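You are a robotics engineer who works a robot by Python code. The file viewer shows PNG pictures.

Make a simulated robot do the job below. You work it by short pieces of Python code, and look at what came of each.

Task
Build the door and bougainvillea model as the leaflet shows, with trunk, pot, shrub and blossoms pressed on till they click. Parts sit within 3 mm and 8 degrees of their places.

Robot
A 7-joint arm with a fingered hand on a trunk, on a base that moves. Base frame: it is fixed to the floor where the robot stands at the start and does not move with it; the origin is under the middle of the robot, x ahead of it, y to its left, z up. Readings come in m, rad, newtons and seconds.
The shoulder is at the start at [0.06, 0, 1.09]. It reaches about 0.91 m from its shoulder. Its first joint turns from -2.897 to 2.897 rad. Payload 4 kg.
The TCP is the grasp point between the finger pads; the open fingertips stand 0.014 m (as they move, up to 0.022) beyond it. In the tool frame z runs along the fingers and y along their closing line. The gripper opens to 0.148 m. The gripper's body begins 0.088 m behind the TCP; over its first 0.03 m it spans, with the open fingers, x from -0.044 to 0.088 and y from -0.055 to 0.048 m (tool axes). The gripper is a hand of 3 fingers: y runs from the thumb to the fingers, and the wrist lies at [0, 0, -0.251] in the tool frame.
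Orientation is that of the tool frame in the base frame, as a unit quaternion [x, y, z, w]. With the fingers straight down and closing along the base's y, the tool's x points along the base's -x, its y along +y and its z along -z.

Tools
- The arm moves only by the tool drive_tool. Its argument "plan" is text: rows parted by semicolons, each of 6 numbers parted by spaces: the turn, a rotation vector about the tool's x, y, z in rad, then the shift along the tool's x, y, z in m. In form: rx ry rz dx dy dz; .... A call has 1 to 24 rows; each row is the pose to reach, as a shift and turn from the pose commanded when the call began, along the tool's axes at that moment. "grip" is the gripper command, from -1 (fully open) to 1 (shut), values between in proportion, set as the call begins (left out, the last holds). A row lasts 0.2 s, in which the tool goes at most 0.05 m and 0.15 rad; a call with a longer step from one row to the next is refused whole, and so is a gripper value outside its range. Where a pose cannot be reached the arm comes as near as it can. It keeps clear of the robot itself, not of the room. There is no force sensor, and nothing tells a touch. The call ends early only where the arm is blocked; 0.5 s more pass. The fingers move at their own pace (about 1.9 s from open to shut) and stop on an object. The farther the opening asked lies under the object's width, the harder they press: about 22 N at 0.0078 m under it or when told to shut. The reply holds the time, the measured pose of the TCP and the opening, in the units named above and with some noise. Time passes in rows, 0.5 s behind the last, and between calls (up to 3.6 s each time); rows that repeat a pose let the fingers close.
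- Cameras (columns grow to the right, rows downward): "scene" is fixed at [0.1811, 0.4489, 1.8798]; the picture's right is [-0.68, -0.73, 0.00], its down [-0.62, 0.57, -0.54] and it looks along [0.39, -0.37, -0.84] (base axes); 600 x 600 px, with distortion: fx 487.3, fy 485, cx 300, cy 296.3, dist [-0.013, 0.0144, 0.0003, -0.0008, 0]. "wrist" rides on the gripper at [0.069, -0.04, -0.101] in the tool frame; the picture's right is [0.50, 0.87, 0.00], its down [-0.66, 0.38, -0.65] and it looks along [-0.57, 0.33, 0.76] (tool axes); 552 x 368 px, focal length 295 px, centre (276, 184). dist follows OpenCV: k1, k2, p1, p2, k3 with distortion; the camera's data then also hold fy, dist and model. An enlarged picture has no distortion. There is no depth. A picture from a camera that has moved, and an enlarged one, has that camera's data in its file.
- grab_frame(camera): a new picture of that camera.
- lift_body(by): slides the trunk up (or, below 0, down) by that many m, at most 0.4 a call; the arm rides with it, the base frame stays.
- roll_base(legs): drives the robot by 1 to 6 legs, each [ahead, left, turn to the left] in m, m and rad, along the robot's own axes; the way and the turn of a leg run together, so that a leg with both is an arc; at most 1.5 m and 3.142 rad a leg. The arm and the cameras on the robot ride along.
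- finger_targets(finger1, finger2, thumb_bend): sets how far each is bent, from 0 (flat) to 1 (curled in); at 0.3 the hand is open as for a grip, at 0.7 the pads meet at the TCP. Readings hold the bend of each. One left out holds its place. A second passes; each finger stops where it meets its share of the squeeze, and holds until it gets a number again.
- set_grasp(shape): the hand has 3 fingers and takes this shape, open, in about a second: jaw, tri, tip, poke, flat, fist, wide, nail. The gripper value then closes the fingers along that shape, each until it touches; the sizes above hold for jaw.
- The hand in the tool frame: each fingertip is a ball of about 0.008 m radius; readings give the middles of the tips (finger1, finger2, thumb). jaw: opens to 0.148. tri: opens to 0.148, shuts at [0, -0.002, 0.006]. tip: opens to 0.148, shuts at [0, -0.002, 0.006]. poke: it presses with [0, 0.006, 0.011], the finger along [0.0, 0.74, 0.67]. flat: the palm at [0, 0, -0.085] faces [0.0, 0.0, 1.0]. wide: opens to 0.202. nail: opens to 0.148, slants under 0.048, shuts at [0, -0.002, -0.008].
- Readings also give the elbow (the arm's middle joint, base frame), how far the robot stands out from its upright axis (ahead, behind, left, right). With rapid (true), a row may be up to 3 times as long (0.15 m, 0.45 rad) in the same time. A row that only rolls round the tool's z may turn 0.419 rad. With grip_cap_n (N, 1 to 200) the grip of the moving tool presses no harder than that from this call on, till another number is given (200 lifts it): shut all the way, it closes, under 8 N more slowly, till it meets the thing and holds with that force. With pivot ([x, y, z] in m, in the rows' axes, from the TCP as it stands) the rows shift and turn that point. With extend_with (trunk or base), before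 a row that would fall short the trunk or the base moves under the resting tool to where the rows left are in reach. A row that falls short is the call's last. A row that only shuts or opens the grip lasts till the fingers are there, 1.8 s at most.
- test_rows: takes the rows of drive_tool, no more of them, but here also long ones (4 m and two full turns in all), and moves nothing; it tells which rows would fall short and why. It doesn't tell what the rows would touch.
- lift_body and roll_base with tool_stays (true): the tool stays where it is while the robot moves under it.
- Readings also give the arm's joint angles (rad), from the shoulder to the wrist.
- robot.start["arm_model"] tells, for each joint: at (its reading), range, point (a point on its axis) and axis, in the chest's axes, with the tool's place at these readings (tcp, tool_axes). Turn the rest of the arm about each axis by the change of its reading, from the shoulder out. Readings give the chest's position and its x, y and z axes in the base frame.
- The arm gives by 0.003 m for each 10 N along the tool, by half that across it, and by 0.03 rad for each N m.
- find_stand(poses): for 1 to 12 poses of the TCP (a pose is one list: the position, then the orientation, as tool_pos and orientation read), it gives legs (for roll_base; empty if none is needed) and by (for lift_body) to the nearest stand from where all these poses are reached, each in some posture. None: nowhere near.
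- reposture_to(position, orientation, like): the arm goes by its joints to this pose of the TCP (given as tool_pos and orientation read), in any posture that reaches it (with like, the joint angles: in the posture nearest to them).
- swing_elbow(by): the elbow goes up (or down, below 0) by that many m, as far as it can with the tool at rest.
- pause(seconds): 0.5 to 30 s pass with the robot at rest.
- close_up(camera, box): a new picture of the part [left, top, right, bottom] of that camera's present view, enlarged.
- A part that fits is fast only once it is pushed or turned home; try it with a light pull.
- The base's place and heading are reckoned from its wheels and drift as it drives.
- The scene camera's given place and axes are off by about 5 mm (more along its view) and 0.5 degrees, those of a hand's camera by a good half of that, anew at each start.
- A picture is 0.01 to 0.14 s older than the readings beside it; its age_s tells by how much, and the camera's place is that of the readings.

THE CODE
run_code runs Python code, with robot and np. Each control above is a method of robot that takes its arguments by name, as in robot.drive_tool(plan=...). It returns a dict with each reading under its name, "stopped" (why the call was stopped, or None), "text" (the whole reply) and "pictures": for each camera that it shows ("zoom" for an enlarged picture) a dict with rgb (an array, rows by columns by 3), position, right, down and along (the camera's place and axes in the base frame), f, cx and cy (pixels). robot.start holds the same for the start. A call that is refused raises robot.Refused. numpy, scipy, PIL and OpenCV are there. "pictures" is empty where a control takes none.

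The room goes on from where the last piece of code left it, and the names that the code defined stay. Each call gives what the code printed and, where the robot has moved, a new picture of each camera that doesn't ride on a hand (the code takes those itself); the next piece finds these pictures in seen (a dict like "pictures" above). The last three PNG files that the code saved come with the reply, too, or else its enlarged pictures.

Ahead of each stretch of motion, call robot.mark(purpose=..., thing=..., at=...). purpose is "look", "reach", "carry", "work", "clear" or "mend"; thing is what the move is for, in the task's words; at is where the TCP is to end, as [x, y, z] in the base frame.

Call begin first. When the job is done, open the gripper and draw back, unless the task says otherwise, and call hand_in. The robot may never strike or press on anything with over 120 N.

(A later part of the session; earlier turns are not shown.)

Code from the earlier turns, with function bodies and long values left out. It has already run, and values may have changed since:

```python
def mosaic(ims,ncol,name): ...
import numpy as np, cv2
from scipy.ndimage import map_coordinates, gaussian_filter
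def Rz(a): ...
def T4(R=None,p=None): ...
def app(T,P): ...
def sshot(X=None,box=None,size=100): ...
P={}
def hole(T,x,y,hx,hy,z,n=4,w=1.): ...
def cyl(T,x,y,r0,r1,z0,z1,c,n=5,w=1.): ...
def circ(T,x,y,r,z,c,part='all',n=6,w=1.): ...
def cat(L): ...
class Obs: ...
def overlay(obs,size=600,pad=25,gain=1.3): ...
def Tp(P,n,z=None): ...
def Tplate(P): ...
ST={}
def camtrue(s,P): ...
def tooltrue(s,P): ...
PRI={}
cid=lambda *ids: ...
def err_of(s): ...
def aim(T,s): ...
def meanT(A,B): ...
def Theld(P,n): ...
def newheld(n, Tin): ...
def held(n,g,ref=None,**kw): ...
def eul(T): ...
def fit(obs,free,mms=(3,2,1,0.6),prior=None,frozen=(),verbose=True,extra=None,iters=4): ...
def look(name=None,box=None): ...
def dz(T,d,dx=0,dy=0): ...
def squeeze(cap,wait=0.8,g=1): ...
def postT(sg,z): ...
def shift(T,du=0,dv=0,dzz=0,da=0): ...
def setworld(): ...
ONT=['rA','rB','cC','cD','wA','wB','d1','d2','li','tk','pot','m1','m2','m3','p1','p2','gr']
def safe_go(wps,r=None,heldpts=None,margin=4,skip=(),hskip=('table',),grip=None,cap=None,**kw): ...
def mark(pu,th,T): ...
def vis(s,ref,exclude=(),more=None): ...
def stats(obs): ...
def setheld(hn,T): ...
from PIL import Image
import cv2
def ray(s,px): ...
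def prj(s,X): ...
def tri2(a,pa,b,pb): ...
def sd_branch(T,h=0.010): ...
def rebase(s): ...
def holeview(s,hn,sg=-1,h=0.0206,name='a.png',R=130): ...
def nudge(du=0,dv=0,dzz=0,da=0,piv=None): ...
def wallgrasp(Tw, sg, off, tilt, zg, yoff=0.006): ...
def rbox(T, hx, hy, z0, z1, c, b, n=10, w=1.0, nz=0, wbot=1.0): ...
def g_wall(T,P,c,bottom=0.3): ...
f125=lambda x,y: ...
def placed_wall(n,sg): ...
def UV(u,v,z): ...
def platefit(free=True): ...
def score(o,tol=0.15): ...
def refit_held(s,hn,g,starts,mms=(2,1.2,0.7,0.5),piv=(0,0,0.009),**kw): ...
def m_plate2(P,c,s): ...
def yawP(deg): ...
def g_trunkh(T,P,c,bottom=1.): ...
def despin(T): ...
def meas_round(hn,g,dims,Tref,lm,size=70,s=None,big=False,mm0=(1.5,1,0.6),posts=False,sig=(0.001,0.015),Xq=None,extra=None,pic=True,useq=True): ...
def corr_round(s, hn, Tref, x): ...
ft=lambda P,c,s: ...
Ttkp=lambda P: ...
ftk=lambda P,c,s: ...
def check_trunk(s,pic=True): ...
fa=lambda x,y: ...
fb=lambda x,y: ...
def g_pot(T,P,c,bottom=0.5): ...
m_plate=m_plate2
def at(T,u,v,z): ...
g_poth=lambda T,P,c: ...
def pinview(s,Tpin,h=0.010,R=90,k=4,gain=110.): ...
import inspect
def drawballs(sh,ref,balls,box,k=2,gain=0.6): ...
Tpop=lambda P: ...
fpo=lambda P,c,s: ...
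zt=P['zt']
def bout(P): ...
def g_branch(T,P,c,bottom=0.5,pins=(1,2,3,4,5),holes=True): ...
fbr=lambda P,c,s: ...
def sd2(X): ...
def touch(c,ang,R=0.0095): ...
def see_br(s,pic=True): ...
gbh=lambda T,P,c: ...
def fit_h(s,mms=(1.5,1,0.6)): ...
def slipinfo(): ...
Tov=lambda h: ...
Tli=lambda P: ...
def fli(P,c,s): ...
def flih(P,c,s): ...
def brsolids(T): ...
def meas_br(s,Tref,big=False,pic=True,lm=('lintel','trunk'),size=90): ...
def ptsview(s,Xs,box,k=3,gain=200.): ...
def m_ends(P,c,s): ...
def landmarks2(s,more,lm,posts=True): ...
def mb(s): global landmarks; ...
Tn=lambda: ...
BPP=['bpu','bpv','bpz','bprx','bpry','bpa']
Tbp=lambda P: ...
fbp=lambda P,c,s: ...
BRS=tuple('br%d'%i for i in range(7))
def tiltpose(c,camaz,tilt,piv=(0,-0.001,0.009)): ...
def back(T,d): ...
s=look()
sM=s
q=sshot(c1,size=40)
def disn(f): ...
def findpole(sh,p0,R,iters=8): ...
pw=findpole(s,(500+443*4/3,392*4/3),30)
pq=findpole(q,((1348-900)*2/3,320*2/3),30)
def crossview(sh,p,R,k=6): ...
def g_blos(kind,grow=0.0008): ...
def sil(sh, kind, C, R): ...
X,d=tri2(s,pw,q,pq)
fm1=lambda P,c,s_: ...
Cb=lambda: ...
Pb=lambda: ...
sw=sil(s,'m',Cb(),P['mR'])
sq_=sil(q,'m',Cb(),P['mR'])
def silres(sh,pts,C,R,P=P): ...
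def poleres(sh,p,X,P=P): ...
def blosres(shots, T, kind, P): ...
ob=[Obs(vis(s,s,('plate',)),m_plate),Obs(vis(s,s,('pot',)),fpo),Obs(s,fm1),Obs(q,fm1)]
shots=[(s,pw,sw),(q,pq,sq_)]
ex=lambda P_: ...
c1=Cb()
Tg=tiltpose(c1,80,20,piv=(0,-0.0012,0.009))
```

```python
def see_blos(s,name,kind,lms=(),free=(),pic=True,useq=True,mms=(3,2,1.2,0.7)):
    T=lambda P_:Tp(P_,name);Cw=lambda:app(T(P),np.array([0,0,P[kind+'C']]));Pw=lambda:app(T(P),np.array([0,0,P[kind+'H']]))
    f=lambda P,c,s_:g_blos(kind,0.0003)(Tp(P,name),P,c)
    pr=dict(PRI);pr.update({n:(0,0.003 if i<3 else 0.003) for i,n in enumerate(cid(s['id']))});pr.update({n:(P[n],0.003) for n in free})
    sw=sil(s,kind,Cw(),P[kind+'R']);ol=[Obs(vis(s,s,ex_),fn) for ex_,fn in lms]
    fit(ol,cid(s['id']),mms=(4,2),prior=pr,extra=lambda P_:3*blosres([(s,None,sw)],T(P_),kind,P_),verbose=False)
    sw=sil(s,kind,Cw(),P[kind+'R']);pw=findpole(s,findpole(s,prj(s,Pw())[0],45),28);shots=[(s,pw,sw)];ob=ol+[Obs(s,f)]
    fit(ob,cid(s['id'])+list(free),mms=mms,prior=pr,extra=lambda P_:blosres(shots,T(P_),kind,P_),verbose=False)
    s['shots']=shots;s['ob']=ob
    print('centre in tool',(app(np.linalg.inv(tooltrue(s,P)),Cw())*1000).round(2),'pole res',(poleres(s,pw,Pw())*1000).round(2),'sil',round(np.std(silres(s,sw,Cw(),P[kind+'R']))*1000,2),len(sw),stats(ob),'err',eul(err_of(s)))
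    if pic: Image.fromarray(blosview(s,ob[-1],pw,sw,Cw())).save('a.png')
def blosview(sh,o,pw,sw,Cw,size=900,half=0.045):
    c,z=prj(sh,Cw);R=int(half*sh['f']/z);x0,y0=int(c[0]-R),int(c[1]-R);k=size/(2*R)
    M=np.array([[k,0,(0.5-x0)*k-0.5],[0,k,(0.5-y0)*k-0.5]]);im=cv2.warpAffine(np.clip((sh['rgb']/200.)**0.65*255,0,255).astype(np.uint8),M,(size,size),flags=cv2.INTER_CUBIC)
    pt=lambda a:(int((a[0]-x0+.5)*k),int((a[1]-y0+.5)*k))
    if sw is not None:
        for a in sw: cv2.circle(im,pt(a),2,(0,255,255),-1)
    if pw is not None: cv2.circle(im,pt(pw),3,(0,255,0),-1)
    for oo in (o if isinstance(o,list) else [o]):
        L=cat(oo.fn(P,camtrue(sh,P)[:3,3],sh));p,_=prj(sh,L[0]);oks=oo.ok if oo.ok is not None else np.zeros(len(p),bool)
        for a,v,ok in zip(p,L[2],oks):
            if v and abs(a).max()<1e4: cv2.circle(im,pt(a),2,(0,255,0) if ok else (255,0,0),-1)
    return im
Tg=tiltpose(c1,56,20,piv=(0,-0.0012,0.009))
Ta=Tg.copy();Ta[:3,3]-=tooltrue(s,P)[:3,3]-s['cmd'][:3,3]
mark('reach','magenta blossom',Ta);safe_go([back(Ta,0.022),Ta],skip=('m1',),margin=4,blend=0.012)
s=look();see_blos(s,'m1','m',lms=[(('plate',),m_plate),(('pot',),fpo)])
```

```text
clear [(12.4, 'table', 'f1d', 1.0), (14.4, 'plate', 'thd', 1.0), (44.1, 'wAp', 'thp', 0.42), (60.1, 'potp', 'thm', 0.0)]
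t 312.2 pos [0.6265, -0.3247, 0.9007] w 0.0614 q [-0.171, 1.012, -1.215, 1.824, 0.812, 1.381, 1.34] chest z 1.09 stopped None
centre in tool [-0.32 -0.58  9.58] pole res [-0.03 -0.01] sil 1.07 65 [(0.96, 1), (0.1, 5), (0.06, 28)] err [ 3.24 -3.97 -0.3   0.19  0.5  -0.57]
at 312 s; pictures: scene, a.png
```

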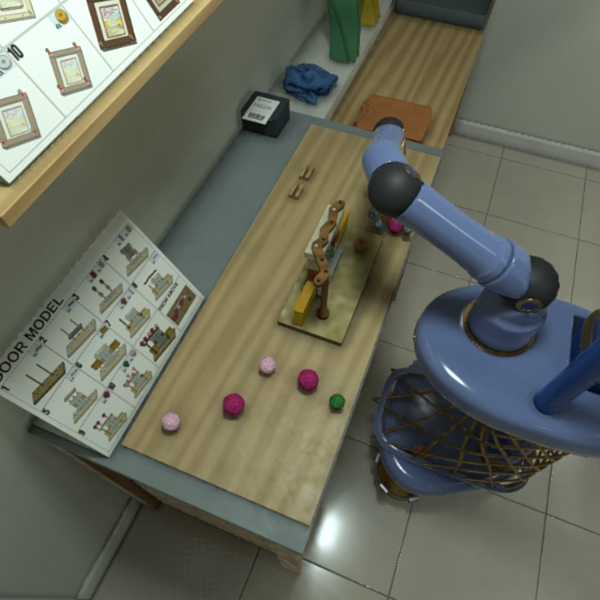

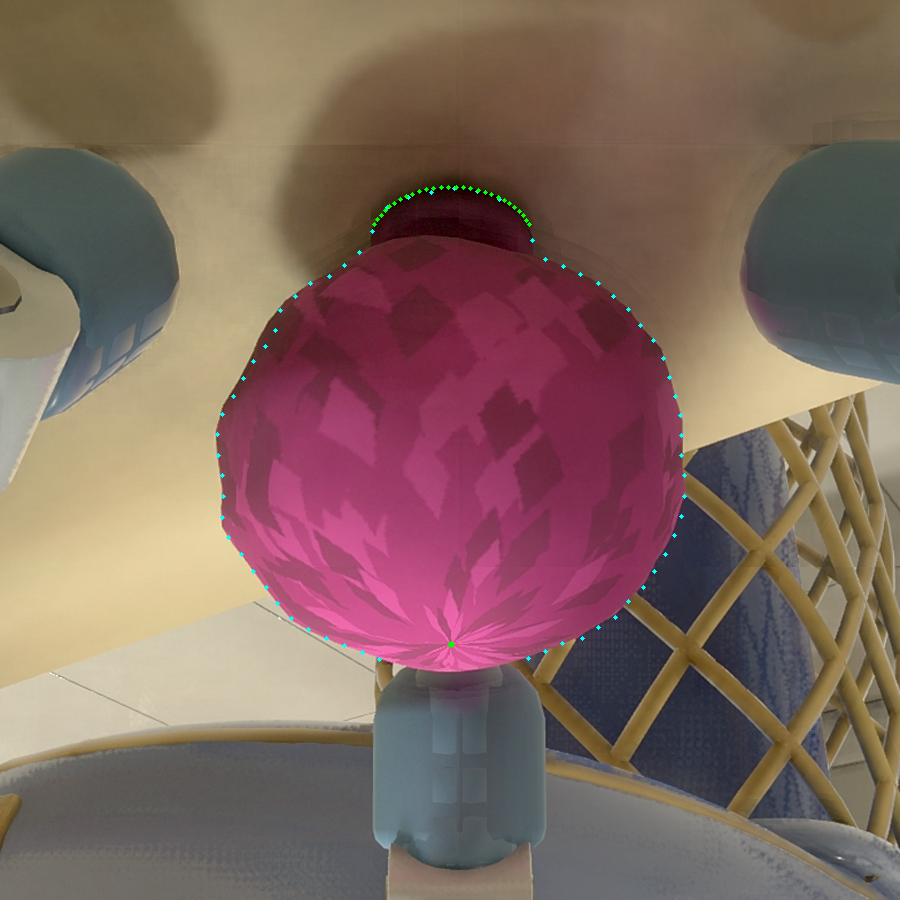

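```python
def nostem(sh,sw,T,kind):
    if not len(sw): return sw
    a,z=prj(sh,app(T,np.array([0,0,0.001])));return sw[np.linalg.norm(sw-a,axis=1)>0.0125*sh['f']/z]
def hpimg(sh):
    if 'hp' not in sh:
        g=np.log(sh['rgb'].astype(np.float32).sum(2)+12);g=cv2.GaussianBlur(g,(0,0),1.0)-cv2.GaussianBlur(g,(0,0),12);sh['hp']=np.clip(128+g*600,0,255).astype(np.uint8)
    return sh['hp']
def mkref(sh,T,kind):
    C=app(T,np.array([0,0,P[kind+'C']]));R=P[kind+'R'];c,z=prj(sh,C);m=np.zeros(sh['rgb'].shape[:2],np.uint8);cv2.circle(m,(int(c[0]),int(c[1])),int(0.86*R*sh['f']/z),255,-1)
    p=cv2.goodFeaturesToTrack(hpimg(sh),150,0.02,9,mask=m,blockSize=9)[:,0];X=[]
    for a in p:
        o,d=ray(sh,a);d=d/np.linalg.norm(d);b=d@(C-o);X.append(o+d*(b-np.sqrt(b*b-(C-o)@(C-o)+R*R)))
    return dict(sh=sh,p=p,X=app(np.linalg.inv(T),np.array(X)))
def track(ref,sh,T):
    g=prj(sh,app(T,ref['X']))[0].astype(np.float32)
    p,st,e=cv2.calcOpticalFlowPyrLK(hpimg(ref['sh']),hpimg(sh),ref['p'].astype(np.float32),g.copy(),winSize=(25,25),maxLevel=2,flags=cv2.OPTFLOW_USE_INITIAL_FLOW)
    pb,st2,_=cv2.calcOpticalFlowPyrLK(hpimg(sh),hpimg(ref['sh']),p,ref['p'].astype(np.float32).copy(),winSize=(25,25),maxLevel=1,flags=cv2.OPTFLOW_USE_INITIAL_FLOW)
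    ok=(st[:,0]>0)&(st2[:,0]>0)&(np.linalg.norm(pb-ref['p'],axis=1)<0.7)
    X,p=ref['X'][ok],p[ok];K=np.array([[sh['f'],0,sh['cx']],[0,sh['f'],sh['cy']],[0,0,1]])
    Tc=np.linalg.inv(camtrue(sh,P))@T
    r,rv,tv,inl=cv2.solvePnPRansac(X.astype(float),p.astype(float),K,None,cv2.Rodrigues(Tc[:3,:3])[0],Tc[:3,3].copy().reshape(3,1),True,200,1.5)
    inl=inl[:,0];return X[inl],p[inl],camtrue(sh,P)@T4(cv2.Rodrigues(rv)[0],tv[:,0])
def trackres(sh,X,p,T,P):
    Y=app(np.linalg.inv(camtrue(sh,P))@T,X);return ((Y[:,:2]-(p-[sh['cx'],sh['cy']])/sh['f']*Y[:,2:])/0.00012).ravel()
def fit_blos_hand(s,hn,kind,ref,verbose=True):
    hp=['%s_%d'%(hn,i) for i in range(6)];Tw=lambda P_:tooltrue(s,P_)@Theld(P_,hn)
    for it in range(2):
        X,p,T=track(ref,s,Tw(P));setheld(hn,np.linalg.inv(tooltrue(s,P))@T)
    Cw=app(Tw(P),np.array([0,0,P[kind+'C']]));sw=nostem(s,sil(s,kind,Cw,P[kind+'R']),Tw(P),kind);pw=findpole(s,prj(s,app(Tw(P),np.array([0,0,P[kind+'H']])))[0],28)
    o=Obs(s,held(hn,g_blos(kind,0.0006)));ex=lambda P_:np.r_[blosres([(s,pw,None)],Tw(P_),kind,P_),trackres(s,X,p,Tw(P_),P_)]
    fit([o],hp,mms=(1,0.6),prior={n:(P[n],0.005 if i<3 else 0.1) for i,n in enumerate(hp)},extra=ex,verbose=False)
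    s['bl']=(o,ex,pw,sw,X,p)
    if verbose: print('tracked',len(X),'rms px',round(np.std(trackres(s,X,p,Tw(P),P))*0.12,3),'pole',(poleres(s,pw,app(Tw(P),np.array([0,0,P[kind+'H']])))*1000).round(2),stats([o]),'centre in tool',(app(Theld(P,hn),np.array([0,0,P[kind+'C']]))*1000).round(2),'world tilt',eul(despin(np.linalg.inv(Tplate(P))@Tw(P)))[3:5])
sG=s;sw=nostem(s,s['shots'][0][2],Tp(P,'m1'),'m');shots2=[(s,s['shots'][0][1],sw)]
sw1=nostem(sM,shots[0][2],Tp(P,'m1'),'m');sq1=nostem(q,shots[1][2],Tp(P,'m1'),'m');allsh=[(sM,shots[0][1],sw1),(q,shots[1][1],sq1)]+shots2
fm1=lambda P,c,s_:g_blos('m',0.0003)(Tp(P,'m1'),P,c)
obs=ob[:2]+[Obs(sM,fm1),Obs(q,fm1),Obs(s,fm1)]
pr=dict(PRI);pr.update({n:(0,0.003 if i<3 else 0.003) for i,n in enumerate(cid(s['id']))})
fit(obs,cid(sM['id'],s['id'])+['m1x','m1y','mH','mS','mR','mC'],mms=(1.2,0.7),prior=pr,extra=lambda P_:blosres(allsh,Tp(P_,'m1'),'m',P_))
print(app(np.linalg.inv(tooltrue(s,P)),Cb())*1000)
ref1=mkref(s,Tp(P,'m1'),'m');newheld('hm1',np.linalg.inv(tooltrue(s,P))@Tp(P,'m1'))
mark('reach','magenta blossom',ST['cmd']);squeeze(14,wait=1.0)
s=look();fit_blos_hand(s,'hm1','m',ref1)
o,ex,pw,sw,X,p=s['bl'];Image.fromarray(blosview(s,o,pw,p,app(tooltrue(s,P)@Theld(P,'hm1'),np.array([0,0,P['mC']])))).save('a.png')
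```

```text
cw176_0=1.37(0.13)  cw176_1=-0.77(0.10)  cw176_2=0.78(0.12)  cw176_3=2.74(1.36)  cw176_4=3.15(1.15)  cw176_5=5.86(0.84)  cw177_0=1.33(0.24)  cw177_1=-1.92(0.13)  cw177_2=-1.67(0.37)  cw177_3=0.60(2.20)  cw177_4=0.09(2.76)  cw177_5=-0.16(2.88)  m1x=627.92(0.06)  m1y=-321.70(0.07)  mH=48.85(0.11)  mS=9.00(0.07)  mR=22.51(0.27)  mC=27.70(0.58)
med|res| mm, n: [(0.09, 16), (0.08, 31), (0.04, 16), (0.06, 24), (0.04, 28)]
[-0.6853 -0.3615  9.6544]
t 313.9 pos [0.6265, -0.3247, 0.9009] w 0.0386 q [-0.171, 1.012, -1.216, 1.824, 0.812, 1.381, 1.34] chest z 1.09 stopped None
314.9 [[0.0221, 0.0126, 0.005], [-0.0245, 0.013, 0.0056], [-0.0007, -0.0248, 0.0042]] 0.0382
tracked 99 rms px 0.065 pole [-0.09 -0.18] [(0.04, 28)] centre in tool [-1.45  1.3   8.63] world tilt [ 4.71 -1.93]
at 315 s; pictures: scene, a.png
```

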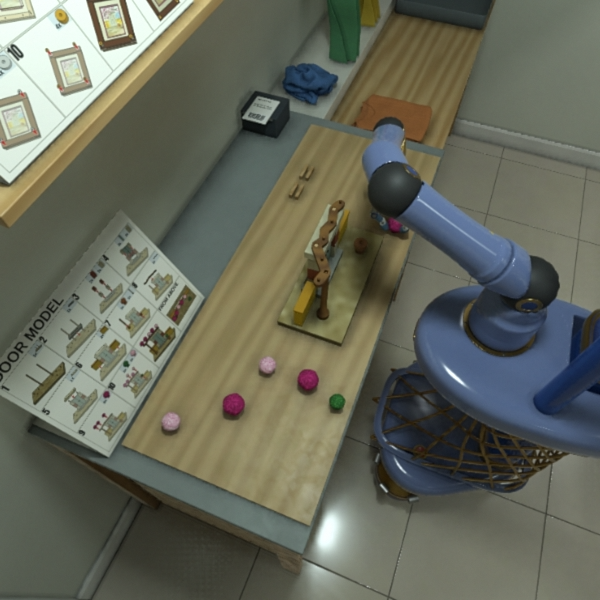

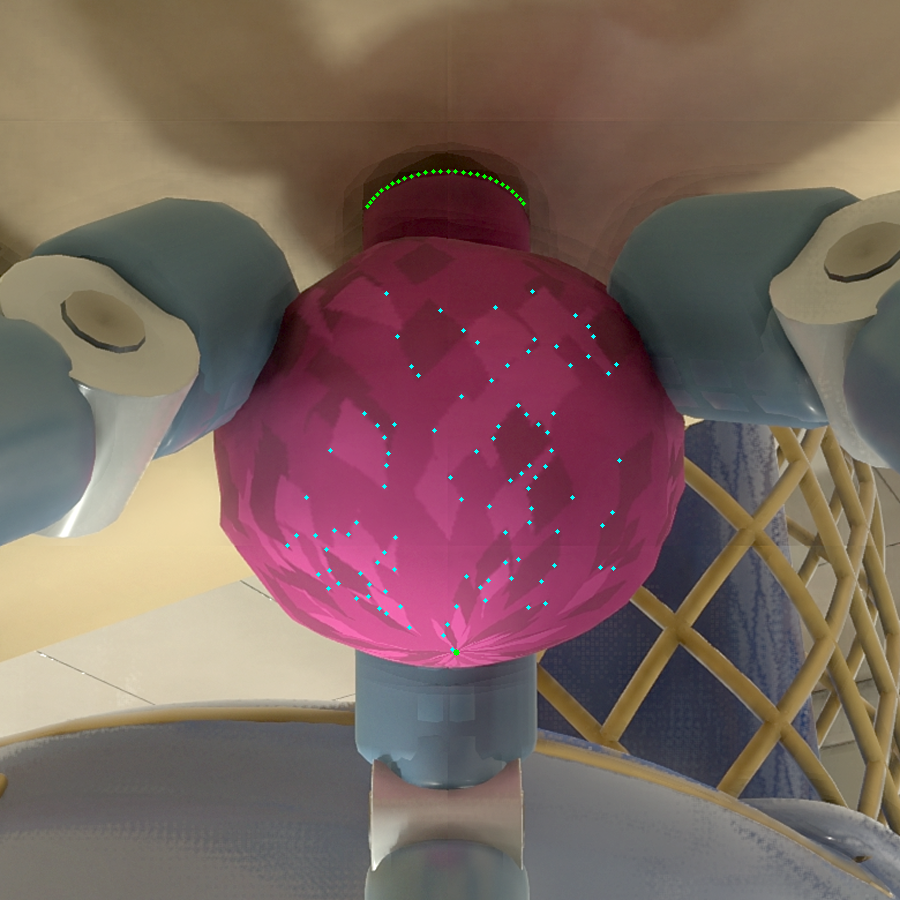

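```python
if 'm1' in ONT: ONT.remove('m1')
setworld()
def Tpin(k,P=P): return Tbp(P)@T4(None,[P['bp%dx'%k],P['bp%dy'%k],P['brh']])
def camaz(T): 
    d=(np.linalg.inv(Tplate(P))@T)[:3,:3]@np.array([0.866,-0.5,0]);return np.degrees(np.arctan2(d[1],d[0]))
def place_pose(hn,Tref,h,az):
    # tool pose that holds the round thing upright, h above Tref, with the camera at azimuth az
    T=Tref@T4(None,[0,0,h])@np.linalg.inv(Theld(P,hn))
    for i in range(3):
        Tref=Tref@T4(Rz(np.radians(az-camaz(T))),[0,0,0]);T=Tref@T4(None,[0,0,h])@np.linalg.inv(Theld(P,hn))
    return T
def blospts(hn,kind):
    rs=np.random.RandomState(0);d=rs.randn(120,3);d/=np.linalg.norm(d,axis=1)[:,None];a=np.linspace(0,2*np.pi,12)
    return app(Theld(P,hn),np.vstack([d*(P[kind+'R']+0.001)+[0,0,P[kind+'C']],np.c_[0.009*np.cos(a),0.009*np.sin(a),0*a],[[0,0,0]]]))
Tend=place_pose('hm1',Tpin(4),0.020,80)
print(np.degrees(np.arccos(-Tend[2,2])),camaz(Tend))
T0=ST['cmd'];Wa=dz(T0,0.05);Wb=meanT(T0,Tend);Wb[:3,3]=UV(0.52,0.46,Tend[2,3]-0.015);Wc=shift(Tend,0.035,-0.02,0.025)
mark('carry','magenta blossom',Tend);safe_go([Wa,Wb,Wc,Tend],heldpts=blospts('hm1','m'),margin=8)
s=look();fit_blos_hand(s,'hm1','m',ref1)
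q=sshot(app(Tpin(4),np.array([0,0,0.02])),size=70)
mosaic([cv2.resize(np.clip((s['rgb'][:1000,300:1900]/200.)**0.7*255,0,255).astype(np.uint8),(1280,800),interpolation=cv2.INTER_AREA),np.pad(cv2.resize(q['rgb'],(800,800),interpolation=cv2.INTER_CUBIC),((0,0),(0,480),(0,0)))],1,'m.png')
```

```text
24.63641843331095 80.00000000476003
clear [(11.3, 'branch', 'held', 1.0), (14.8, 'table', 'f1d', 0.0), (20.5, 'plate', 'thd', 0.0), (29.3, 'lintel', 'held', 1.0)]
t 317.5 pos [0.6545, -0.0915, 1.1155] w 0.0385 q [-0.501, 0.766, -1.133, 1.204, 0.518, 1.95, 1.742] chest z 1.0893 stopped None
tracked 104 rms px 0.066 pole [-0.07 -0.21] [(0.05, 28)] centre in tool [-0.99  1.23  8.27] world tilt [0.31 0.2 ]
at 317 s; pictures: scene, m.png
```

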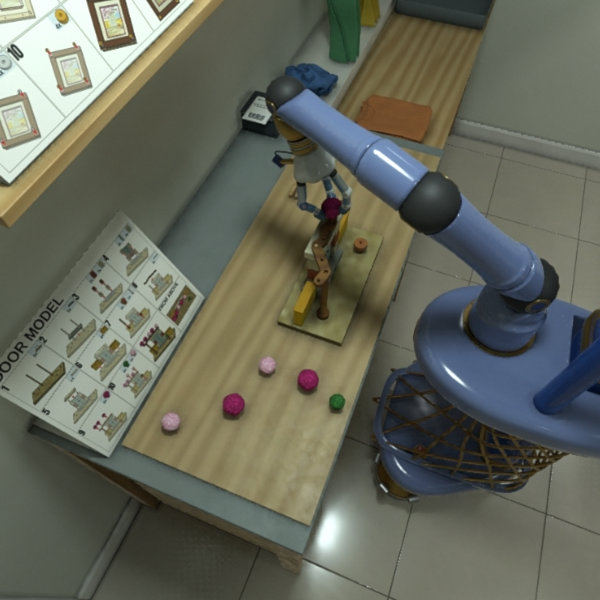

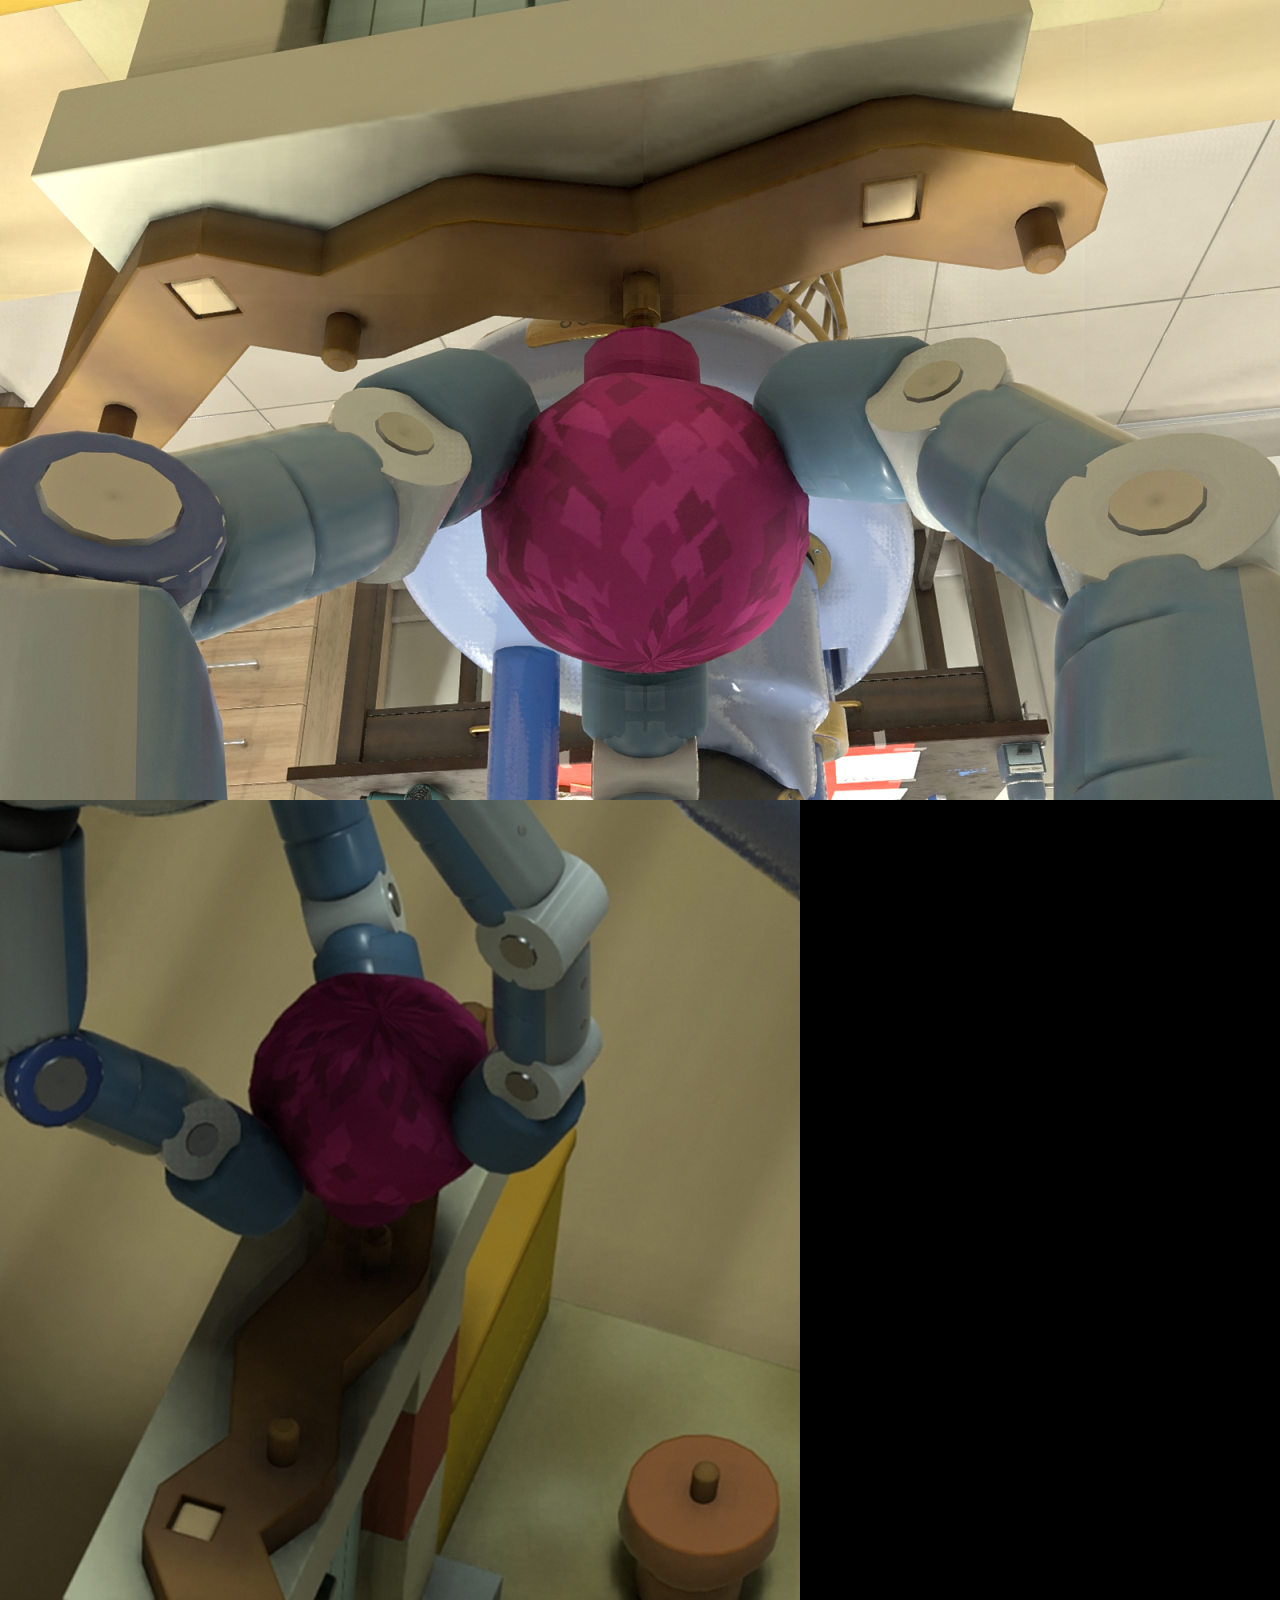

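```python
def m_ptop(P,c,s):
    L=[]
    for sg in(-1,1): L+=hole(postT(sg,0),0,0,P['pw']-0.0002,P['pw']-0.0002,P['ph']-0.0001,n=4,w=0.7)
    return L
BLS={}   # placed blossoms: name -> (pin,kind)
def ballmore(extra=()):
    D={}
    for nm,(k,kind) in BLS.items():
        R=P[kind+'R'];T=Tpin(k)
        for a in (0,np.pi/4): D['%s%d'%(nm,a>0)]=(T@T4(Rz(a),[0,0,0]),R*0.86,R*0.86,P[kind+'C']-R*0.8,P[kind+'C']+R*0.8)
        D[nm+'s']=(T,0.0095,0.0095,0,P[kind+'H'])
    return D
def hideballs(fn,balls):
    def f(P,c,s):
        L=[]
        for l in fn(P,c,s):
            d=l[0]-c;n=np.linalg.norm(d,axis=1);d=d/n[:,None];v=np.array(l[2]).copy()
            for C,R in balls:
                v&=~((np.linalg.norm(np.cross(d,C-c),axis=1)<R)&(d@(C-c)-R*0.7<n))
            L.append((l[0],l[1],v,l[3]))
        return L
    return f
def meas_blos(s,hn,kind,ref,k,big=False,pic=True,loose=False,useq=True):
    hp=['%s_%d'%(hn,i) for i in range(6)];Tw=lambda P_:tooltrue(s,P_)@Theld(P_,hn)
    fit_blos_hand(s,hn,kind,ref,verbose=False);o,ex,pw,sw,X,p=s['bl']
    def balls():
        b=[(app(Tw(P),np.array([0,0,P[kind+'C']])),P[kind+'R']+0.002),(app(Tw(P),np.array([0,0,0.003])),0.0095)]
        for nm,(kk,kd) in BLS.items(): b+=[(app(Tpin(kk),np.array([0,0,P[kd+'C']])),P[kd+'R']+0.002),(app(Tpin(kk),np.array([0,0,0.003])),0.0105)]
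        return b
    pins=tuple(i for i in range(1,6) if i not in [v[0] for v in BLS.values()])
    fb=lambda P,c,s_:g_branch(Tbp(P),P,c,bottom=0.5,pins=pins)
    pr=dict(PRI);pr.update({n:(P[n],0.001 if i<3 else 0.02) for i,n in enumerate(hp)});pr.update({n:(P[n],(0.0005 if i<3 else 0.004)*(4 if loose else 1)) for i,n in enumerate(BPP)})
    pr.update({n:(0,0.002 if i<3 else 0.003) for i,n in enumerate(cid(s['id']))});pr.update({'lpu':(0,0.0004),'lpv':(0,0.0004),'lpa':(0,0.004)})
    mk=lambda:[Obs(vis(s,s,BRS+('postL','postR')),hideballs(fb,balls())),Obs(vis(s,s,('lintel',)),hideballs(fli,balls())),Obs(vis(s,s,BRS+('postL','postR','lintel')),hideballs(m_ptop,balls()))]
    ol=mk();fit(ol[:1] if not loose else ol[1:],cid(s['id']),mms=(6,4,2.5,1.5,0.8) if big else (3,1.5,0.8),prior=pr,verbose=False)
    ol=mk();fit(ol,cid(s['id'])+BPP+['lpu','lpv','lpa'],mms=(3,2,1.2,0.6) if loose else (1.2,0.6),prior=pr,verbose=False)
    a=eul(despin(np.linalg.inv(Tpin(k))@Tw(P)))[:5]
    Cw=app(Tw(P),np.array([0,0,P[kind+'C']]));q=sshot(app(Tw(P),np.array([0,0,0.012])),size=66);s['q']=q
    pq=findpole(q,findpole(q,prj(q,app(Tw(P),np.array([0,0,P[kind+'H']])))[0],24),18)
    oq=[Obs(vis(q,s),held(hn,g_blos(kind,0.0003),ref=s)),Obs(vis(q,s,BRS+('postL','postR')),hideballs(fb,balls())),Obs(vis(q,s,('lintel',)),hideballs(fli,balls()))]
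    okp=np.linalg.norm(poleres(q,pq,app(Tw(P),np.array([0,0,P[kind+'H']]))))<0.0016 and useq
    ex2=lambda P_:np.r_[ex(P_),blosres([(q,pq,None)],Tw(P_),kind,P_) if okp else []]
    fit(ol+[o]+(oq if useq else oq[1:]),hp+cid(s['id'])+BPP+['lpu','lpv','lpa'],mms=(1,0.6),prior=pr,extra=ex2,verbose=False)
    s['off']=despin(np.linalg.inv(Tpin(k))@Tw(P))
    print('wrist',a,'both',eul(s['off'])[:5],'pole q',(poleres(q,pq,app(Tw(P),np.array([0,0,P[kind+'H']])))*1000).round(2),okp,'\n  branch',np.r_[np.array([P[n] for n in BPP[:3]])*1000,np.degrees([P[n] for n in BPP[3:]])].round(2),'lintel',[round(P[n]*1000,2) for n in('lpu','lpv','lpa')],
      '\n  centre in tool',(app(Theld(P,hn),np.array([0,0,P[kind+'C']]))*1000).round(2),'hand-cmd (plate axes)',(Tplate(P)[:3,:3].T@(tooltrue(s,P)[:3,3]-s['cmd'][:3,3])*1000).round(2),'stem z over plate',round(app(np.linalg.inv(Tplate(P)),Tw(P)[:3,3])[2]*1000,2),len(X),stats(ol+[o]+oq))
    if pic: mosaic([blosview(s,[o]+ol,pw,None,app(Tw(P),np.array([0,0,0.008])),size=900,half=0.062),blosview(q,oq,pq,None,app(Tw(P),np.array([0,0,0.012])),size=900,half=0.055)],2,'m.png')
    return s
s=meas_blos(s,'hm1','m',ref1,4,big=True)
```

```text
wrist [-0.28  1.67 17.81  0.47  0.13] both [-0.29  1.69 17.81  0.4   0.12] pole q [1.61 1.37] False 
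  branch [  0.39   0.59 165.26  -0.1    0.06   0.08] lintel [np.float64(-0.19), np.float64(-0.14), np.float64(2.22)] 
  centre in tool [-0.98  1.22  8.25] hand-cmd (plate axes) [-0.9   1.03 -1.92] stem z over plate 193.37 104 [(0.07, 185), (0.06, 33), (0.07, 32), (0.05, 28), (0.08, 2), (0.12, 59), (0.07, 17)]
at 317 s; pictures: m.png
```

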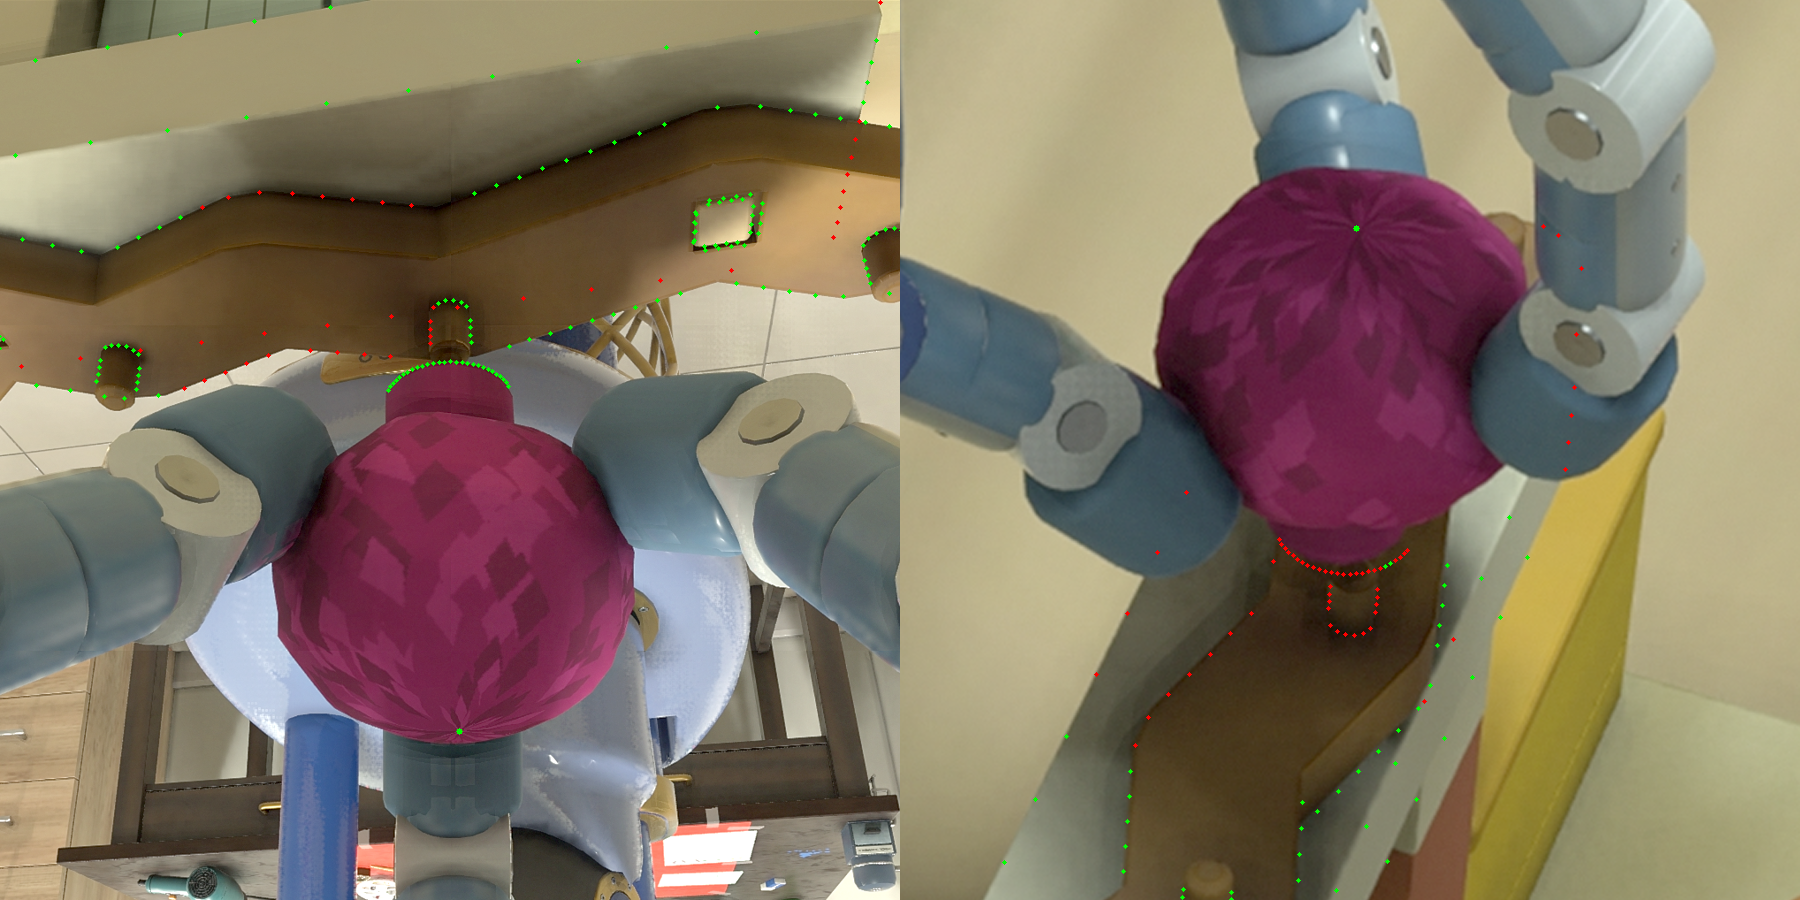

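```python
def rescale(s,hn,kind,ref,k):
    hp=['%s_%d'%(hn,i) for i in range(6)];Tw=lambda P_:tooltrue(s,P_)@Theld(P_,hn);q=s['q']
    o,ex,pw,sw,X,p=s['bl'];Xp=app(Tw(P),np.array([0,0,P[kind+'H']]));pq=findpole(q,findpole(q,prj(q,Xp)[0],24),18)
    Y,d=tri2(s,pw,q,pq);cam=camtrue(s,P)[:3,3];f=np.linalg.norm(Y-cam)/np.linalg.norm(Xp-cam);print('scale',f,'miss',d*1000)
    T=Tw(P);T[:3,3]=cam+(T[:3,3]-cam)*f;setheld(hn,np.linalg.inv(tooltrue(s,P))@T)
    for n in 'HSRC': P[kind+n]*=f
    ref['X']=ref['X']*f;print({n:round(P[kind+n]*1000,2) for n in 'HSRC'})
rescale(s,'hm1','m',ref1,4)
s=meas_blos(s,'hm1','m',ref1,4)
```

```text
scale 0.9834773166271845 miss 0.02587401883552171
{'H': np.float64(48.04), 'S': np.float64(8.85), 'R': np.float64(22.14), 'C': np.float64(27.24)}
wrist [ 0.    3.68 19.44  0.46  0.28] both [-0.01  3.64 19.38  0.42  0.27] pole q [-0.1   0.15] True 
  branch [  0.39   0.55 165.24  -0.06   0.07   0.1 ] lintel [np.float64(-0.2), np.float64(-0.16), np.float64(2.66)] 
  centre in tool [0.22 0.58 6.4 ] hand-cmd (plate axes) [-0.87  0.91 -1.97] stem z over plate 194.91 94 [(0.07, 185), (0.06, 33), (0.08, 32), (0.05, 28), (0.92, 4), (0.13, 55), (0.07, 17)]
at 317 s; pictures: m.png
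```

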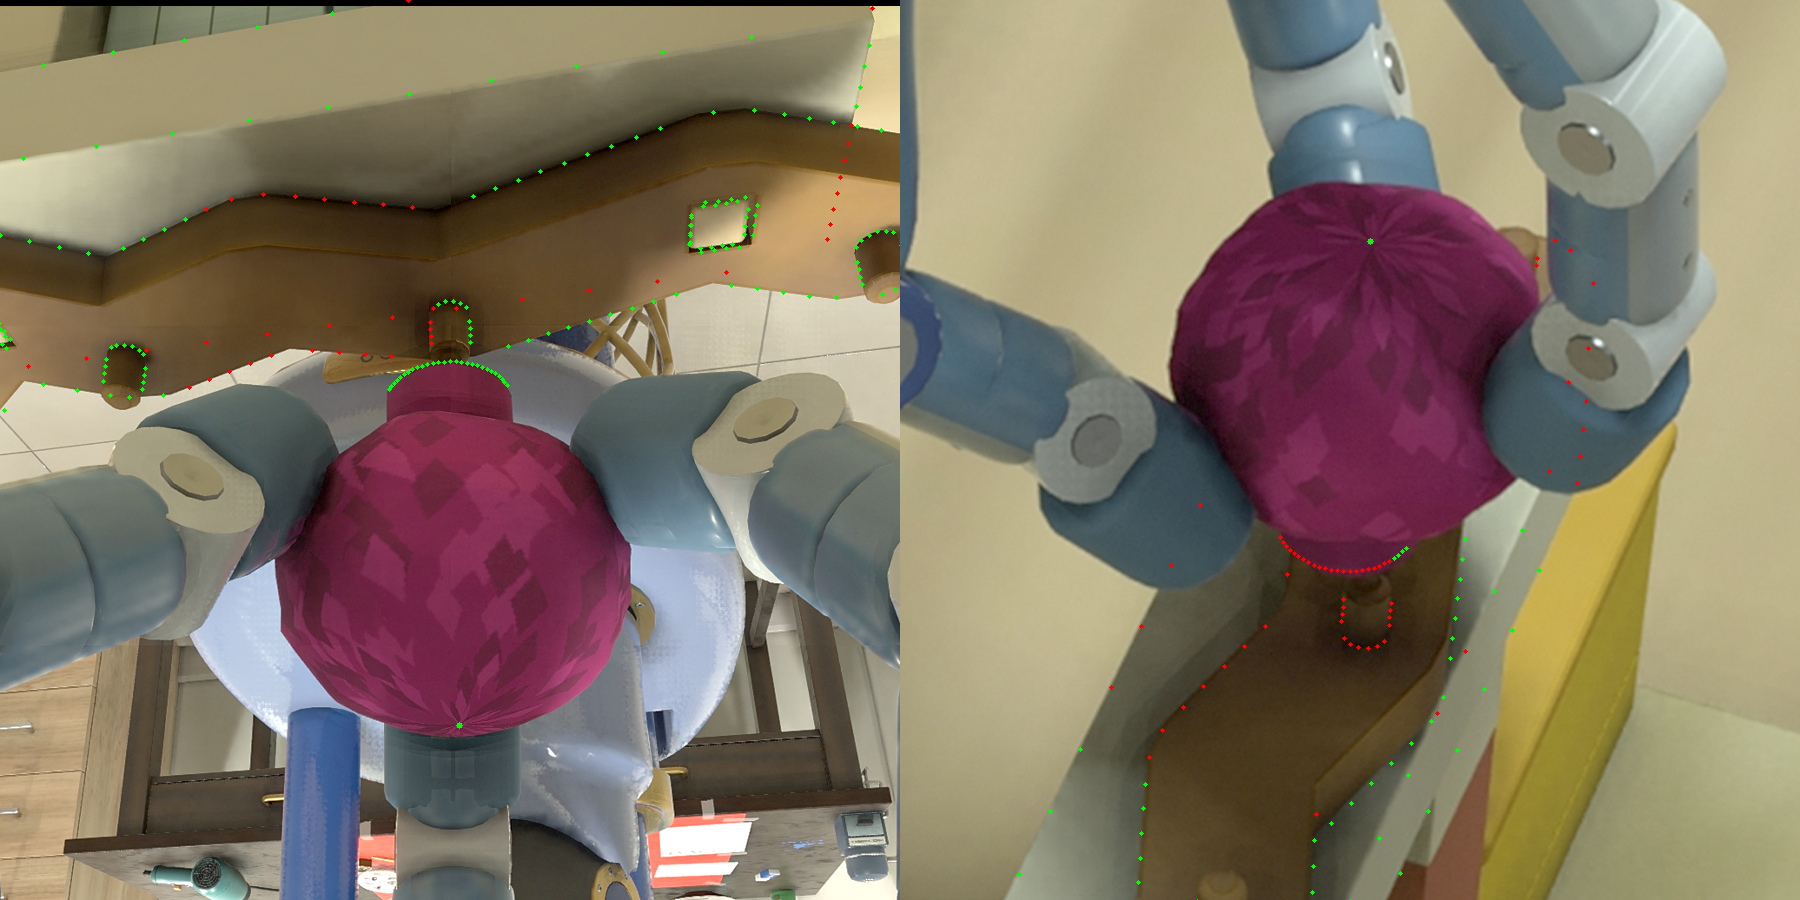

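```python
def chroma(sh,kind):
    im=cv2.GaussianBlur(sh['rgb'].astype(np.float32),(0,0),0.8)+4;r_,g_,b_=im[...,0],im[...,1],im[...,2]
    f=np.log(r_*b_/g_/g_) if kind!='g' else np.log(g_*g_/r_/b_)
    c={k:v for k,v in sh.items() if k not in('sm','hp','q','rgb')};c['rgb']=np.repeat(np.clip(90+f*70,0,255).astype(np.uint8)[...,None],3,2);return c
q=s['q'];Tw=lambda P_:tooltrue(s,P_)@Theld(P_,'hm1')
c=camtrue(q,P)[:3,3];L=cat(g_blos('m',-0.003)(Tw(P),P,c));Lp=cat(cyl(Tpin(4),0,0,0.003,0.003,0,0.007,c,n=4)+circ(Tpin(4),0,0,0.003,0,c,'near',n=3))
a=prj(q,Tw(P)[:3,3])[0].astype(int);bx=(a[0]-75,a[1]-60,a[0]+75,a[1]+90)
mosaic([ptsview(q,[L[0][L[2]],Lp[0][Lp[2]]],bx,k=6,gain=90.),ptsview(chroma(q,'m'),[L[0][L[2]]],bx,k=6,gain=255.)],2,'m.png')
```

```text
at 317 s; pictures: m.png
```

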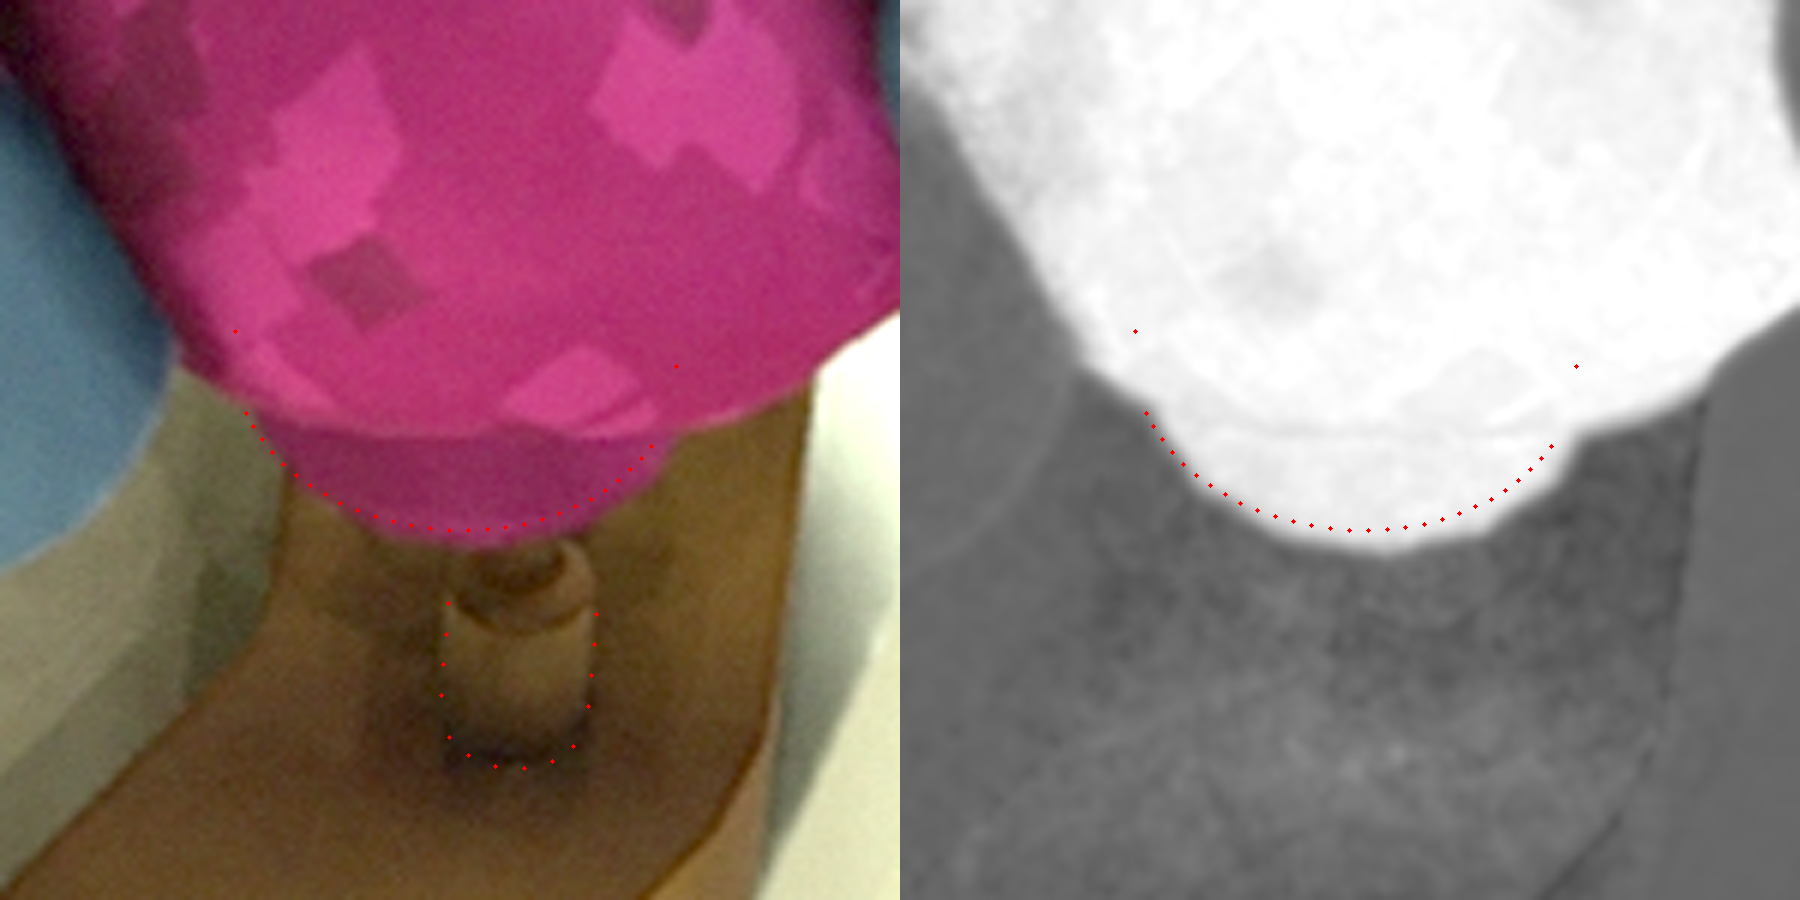

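```python
def calib_blos(s,hn,kind,free='HS',mms=(2,1.2,0.7)):
    hp=['%s_%d'%(hn,i) for i in range(6)];Tw=lambda P_:tooltrue(s,P_)@Theld(P_,hn);q=s['q']
    Xp=app(Tw(P),np.array([0,0,P[kind+'H']]));pq=findpole(q,findpole(q,prj(q,Xp)[0],24),18);pw=s['bl'][2]
    ob=[Obs(s,held(hn,g_blos(kind,0.0003))),Obs(vis(chroma(q,kind),s),held(hn,g_blos(kind,0.0003),ref=s))]
    pr={n:(P[n],0.003 if i<3 else 0.03) for i,n in enumerate(hp)};pr.update({kind+n:(P[kind+n],0.001) for n in free})
    fit(ob,hp+[kind+n for n in free],mms=mms,prior=pr,extra=lambda P_:blosres([(s,pw,None),(q,pq,None)],Tw(P_),kind,P_))
    Xp=app(Tw(P),np.array([0,0,P[kind+'H']]));print((poleres(s,pw,Xp)*1000).round(2),(poleres(q,pq,Xp)*1000).round(2))
    Cw=lambda P_:app(Tw(P_),np.array([0,0,P_[kind+'C']]));sw=nostem(s,sil(s,kind,Cw(P),P[kind+'R']),Tw(P),kind)
    fit([],[kind+'C',kind+'R'],mms=(1,),extra=lambda P_:silres(s,sw,Cw(P_),P_[kind+'R'],P_)/0.001,verbose=False);print('C,R',round(P[kind+'C']*1000,2),round(P[kind+'R']*1000,2))
    return mkref(s,Tw(P),kind)
ref1=calib_blos(s,'hm1','m')
src=inspect.getsource(meas_blos).replace("oq=[Obs(vis(q,s),held","oq=[Obs(vis(chroma(q,kind),s),held");SRC_MB=src;exec(src)
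s=meas_blos(s,'hm1','m',ref1,4)
```

```text
hm1_0=0.21(0.11)  hm1_1=1.71(0.13)  hm1_2=-2.89(0.13)  hm1_3=62.91(9.71)  hm1_4=43.11(6.83)  hm1_5=11.41(27.89)  mH=48.86(0.14)  mS=8.86(0.08)
med|res| mm, n: [(0.05, 28), (0.06, 6)]
[0.01 0.01] [-0.04  0.07]
C,R 28.18 22.24
wrist [-0.1   2.77 18.77 -0.49  0.36] both [-0.12  2.77 18.73 -0.57  0.35] pole q [-0.07 -0.04] True 
  branch [  0.4    0.57 165.26  -0.04   0.05   0.11] lintel [np.float64(-0.18), np.float64(-0.16), np.float64(2.68)] 
  centre in tool [-0.21  0.85  6.32] hand-cmd (plate axes) [-0.9   0.96 -1.93] stem z over plate 194.29 150 [(0.07, 185), (0.06, 33), (0.07, 32), (0.05, 30), (0.04, 7), (0.11, 54), (0.08, 17)]
at 317 s; pictures: m.png
```

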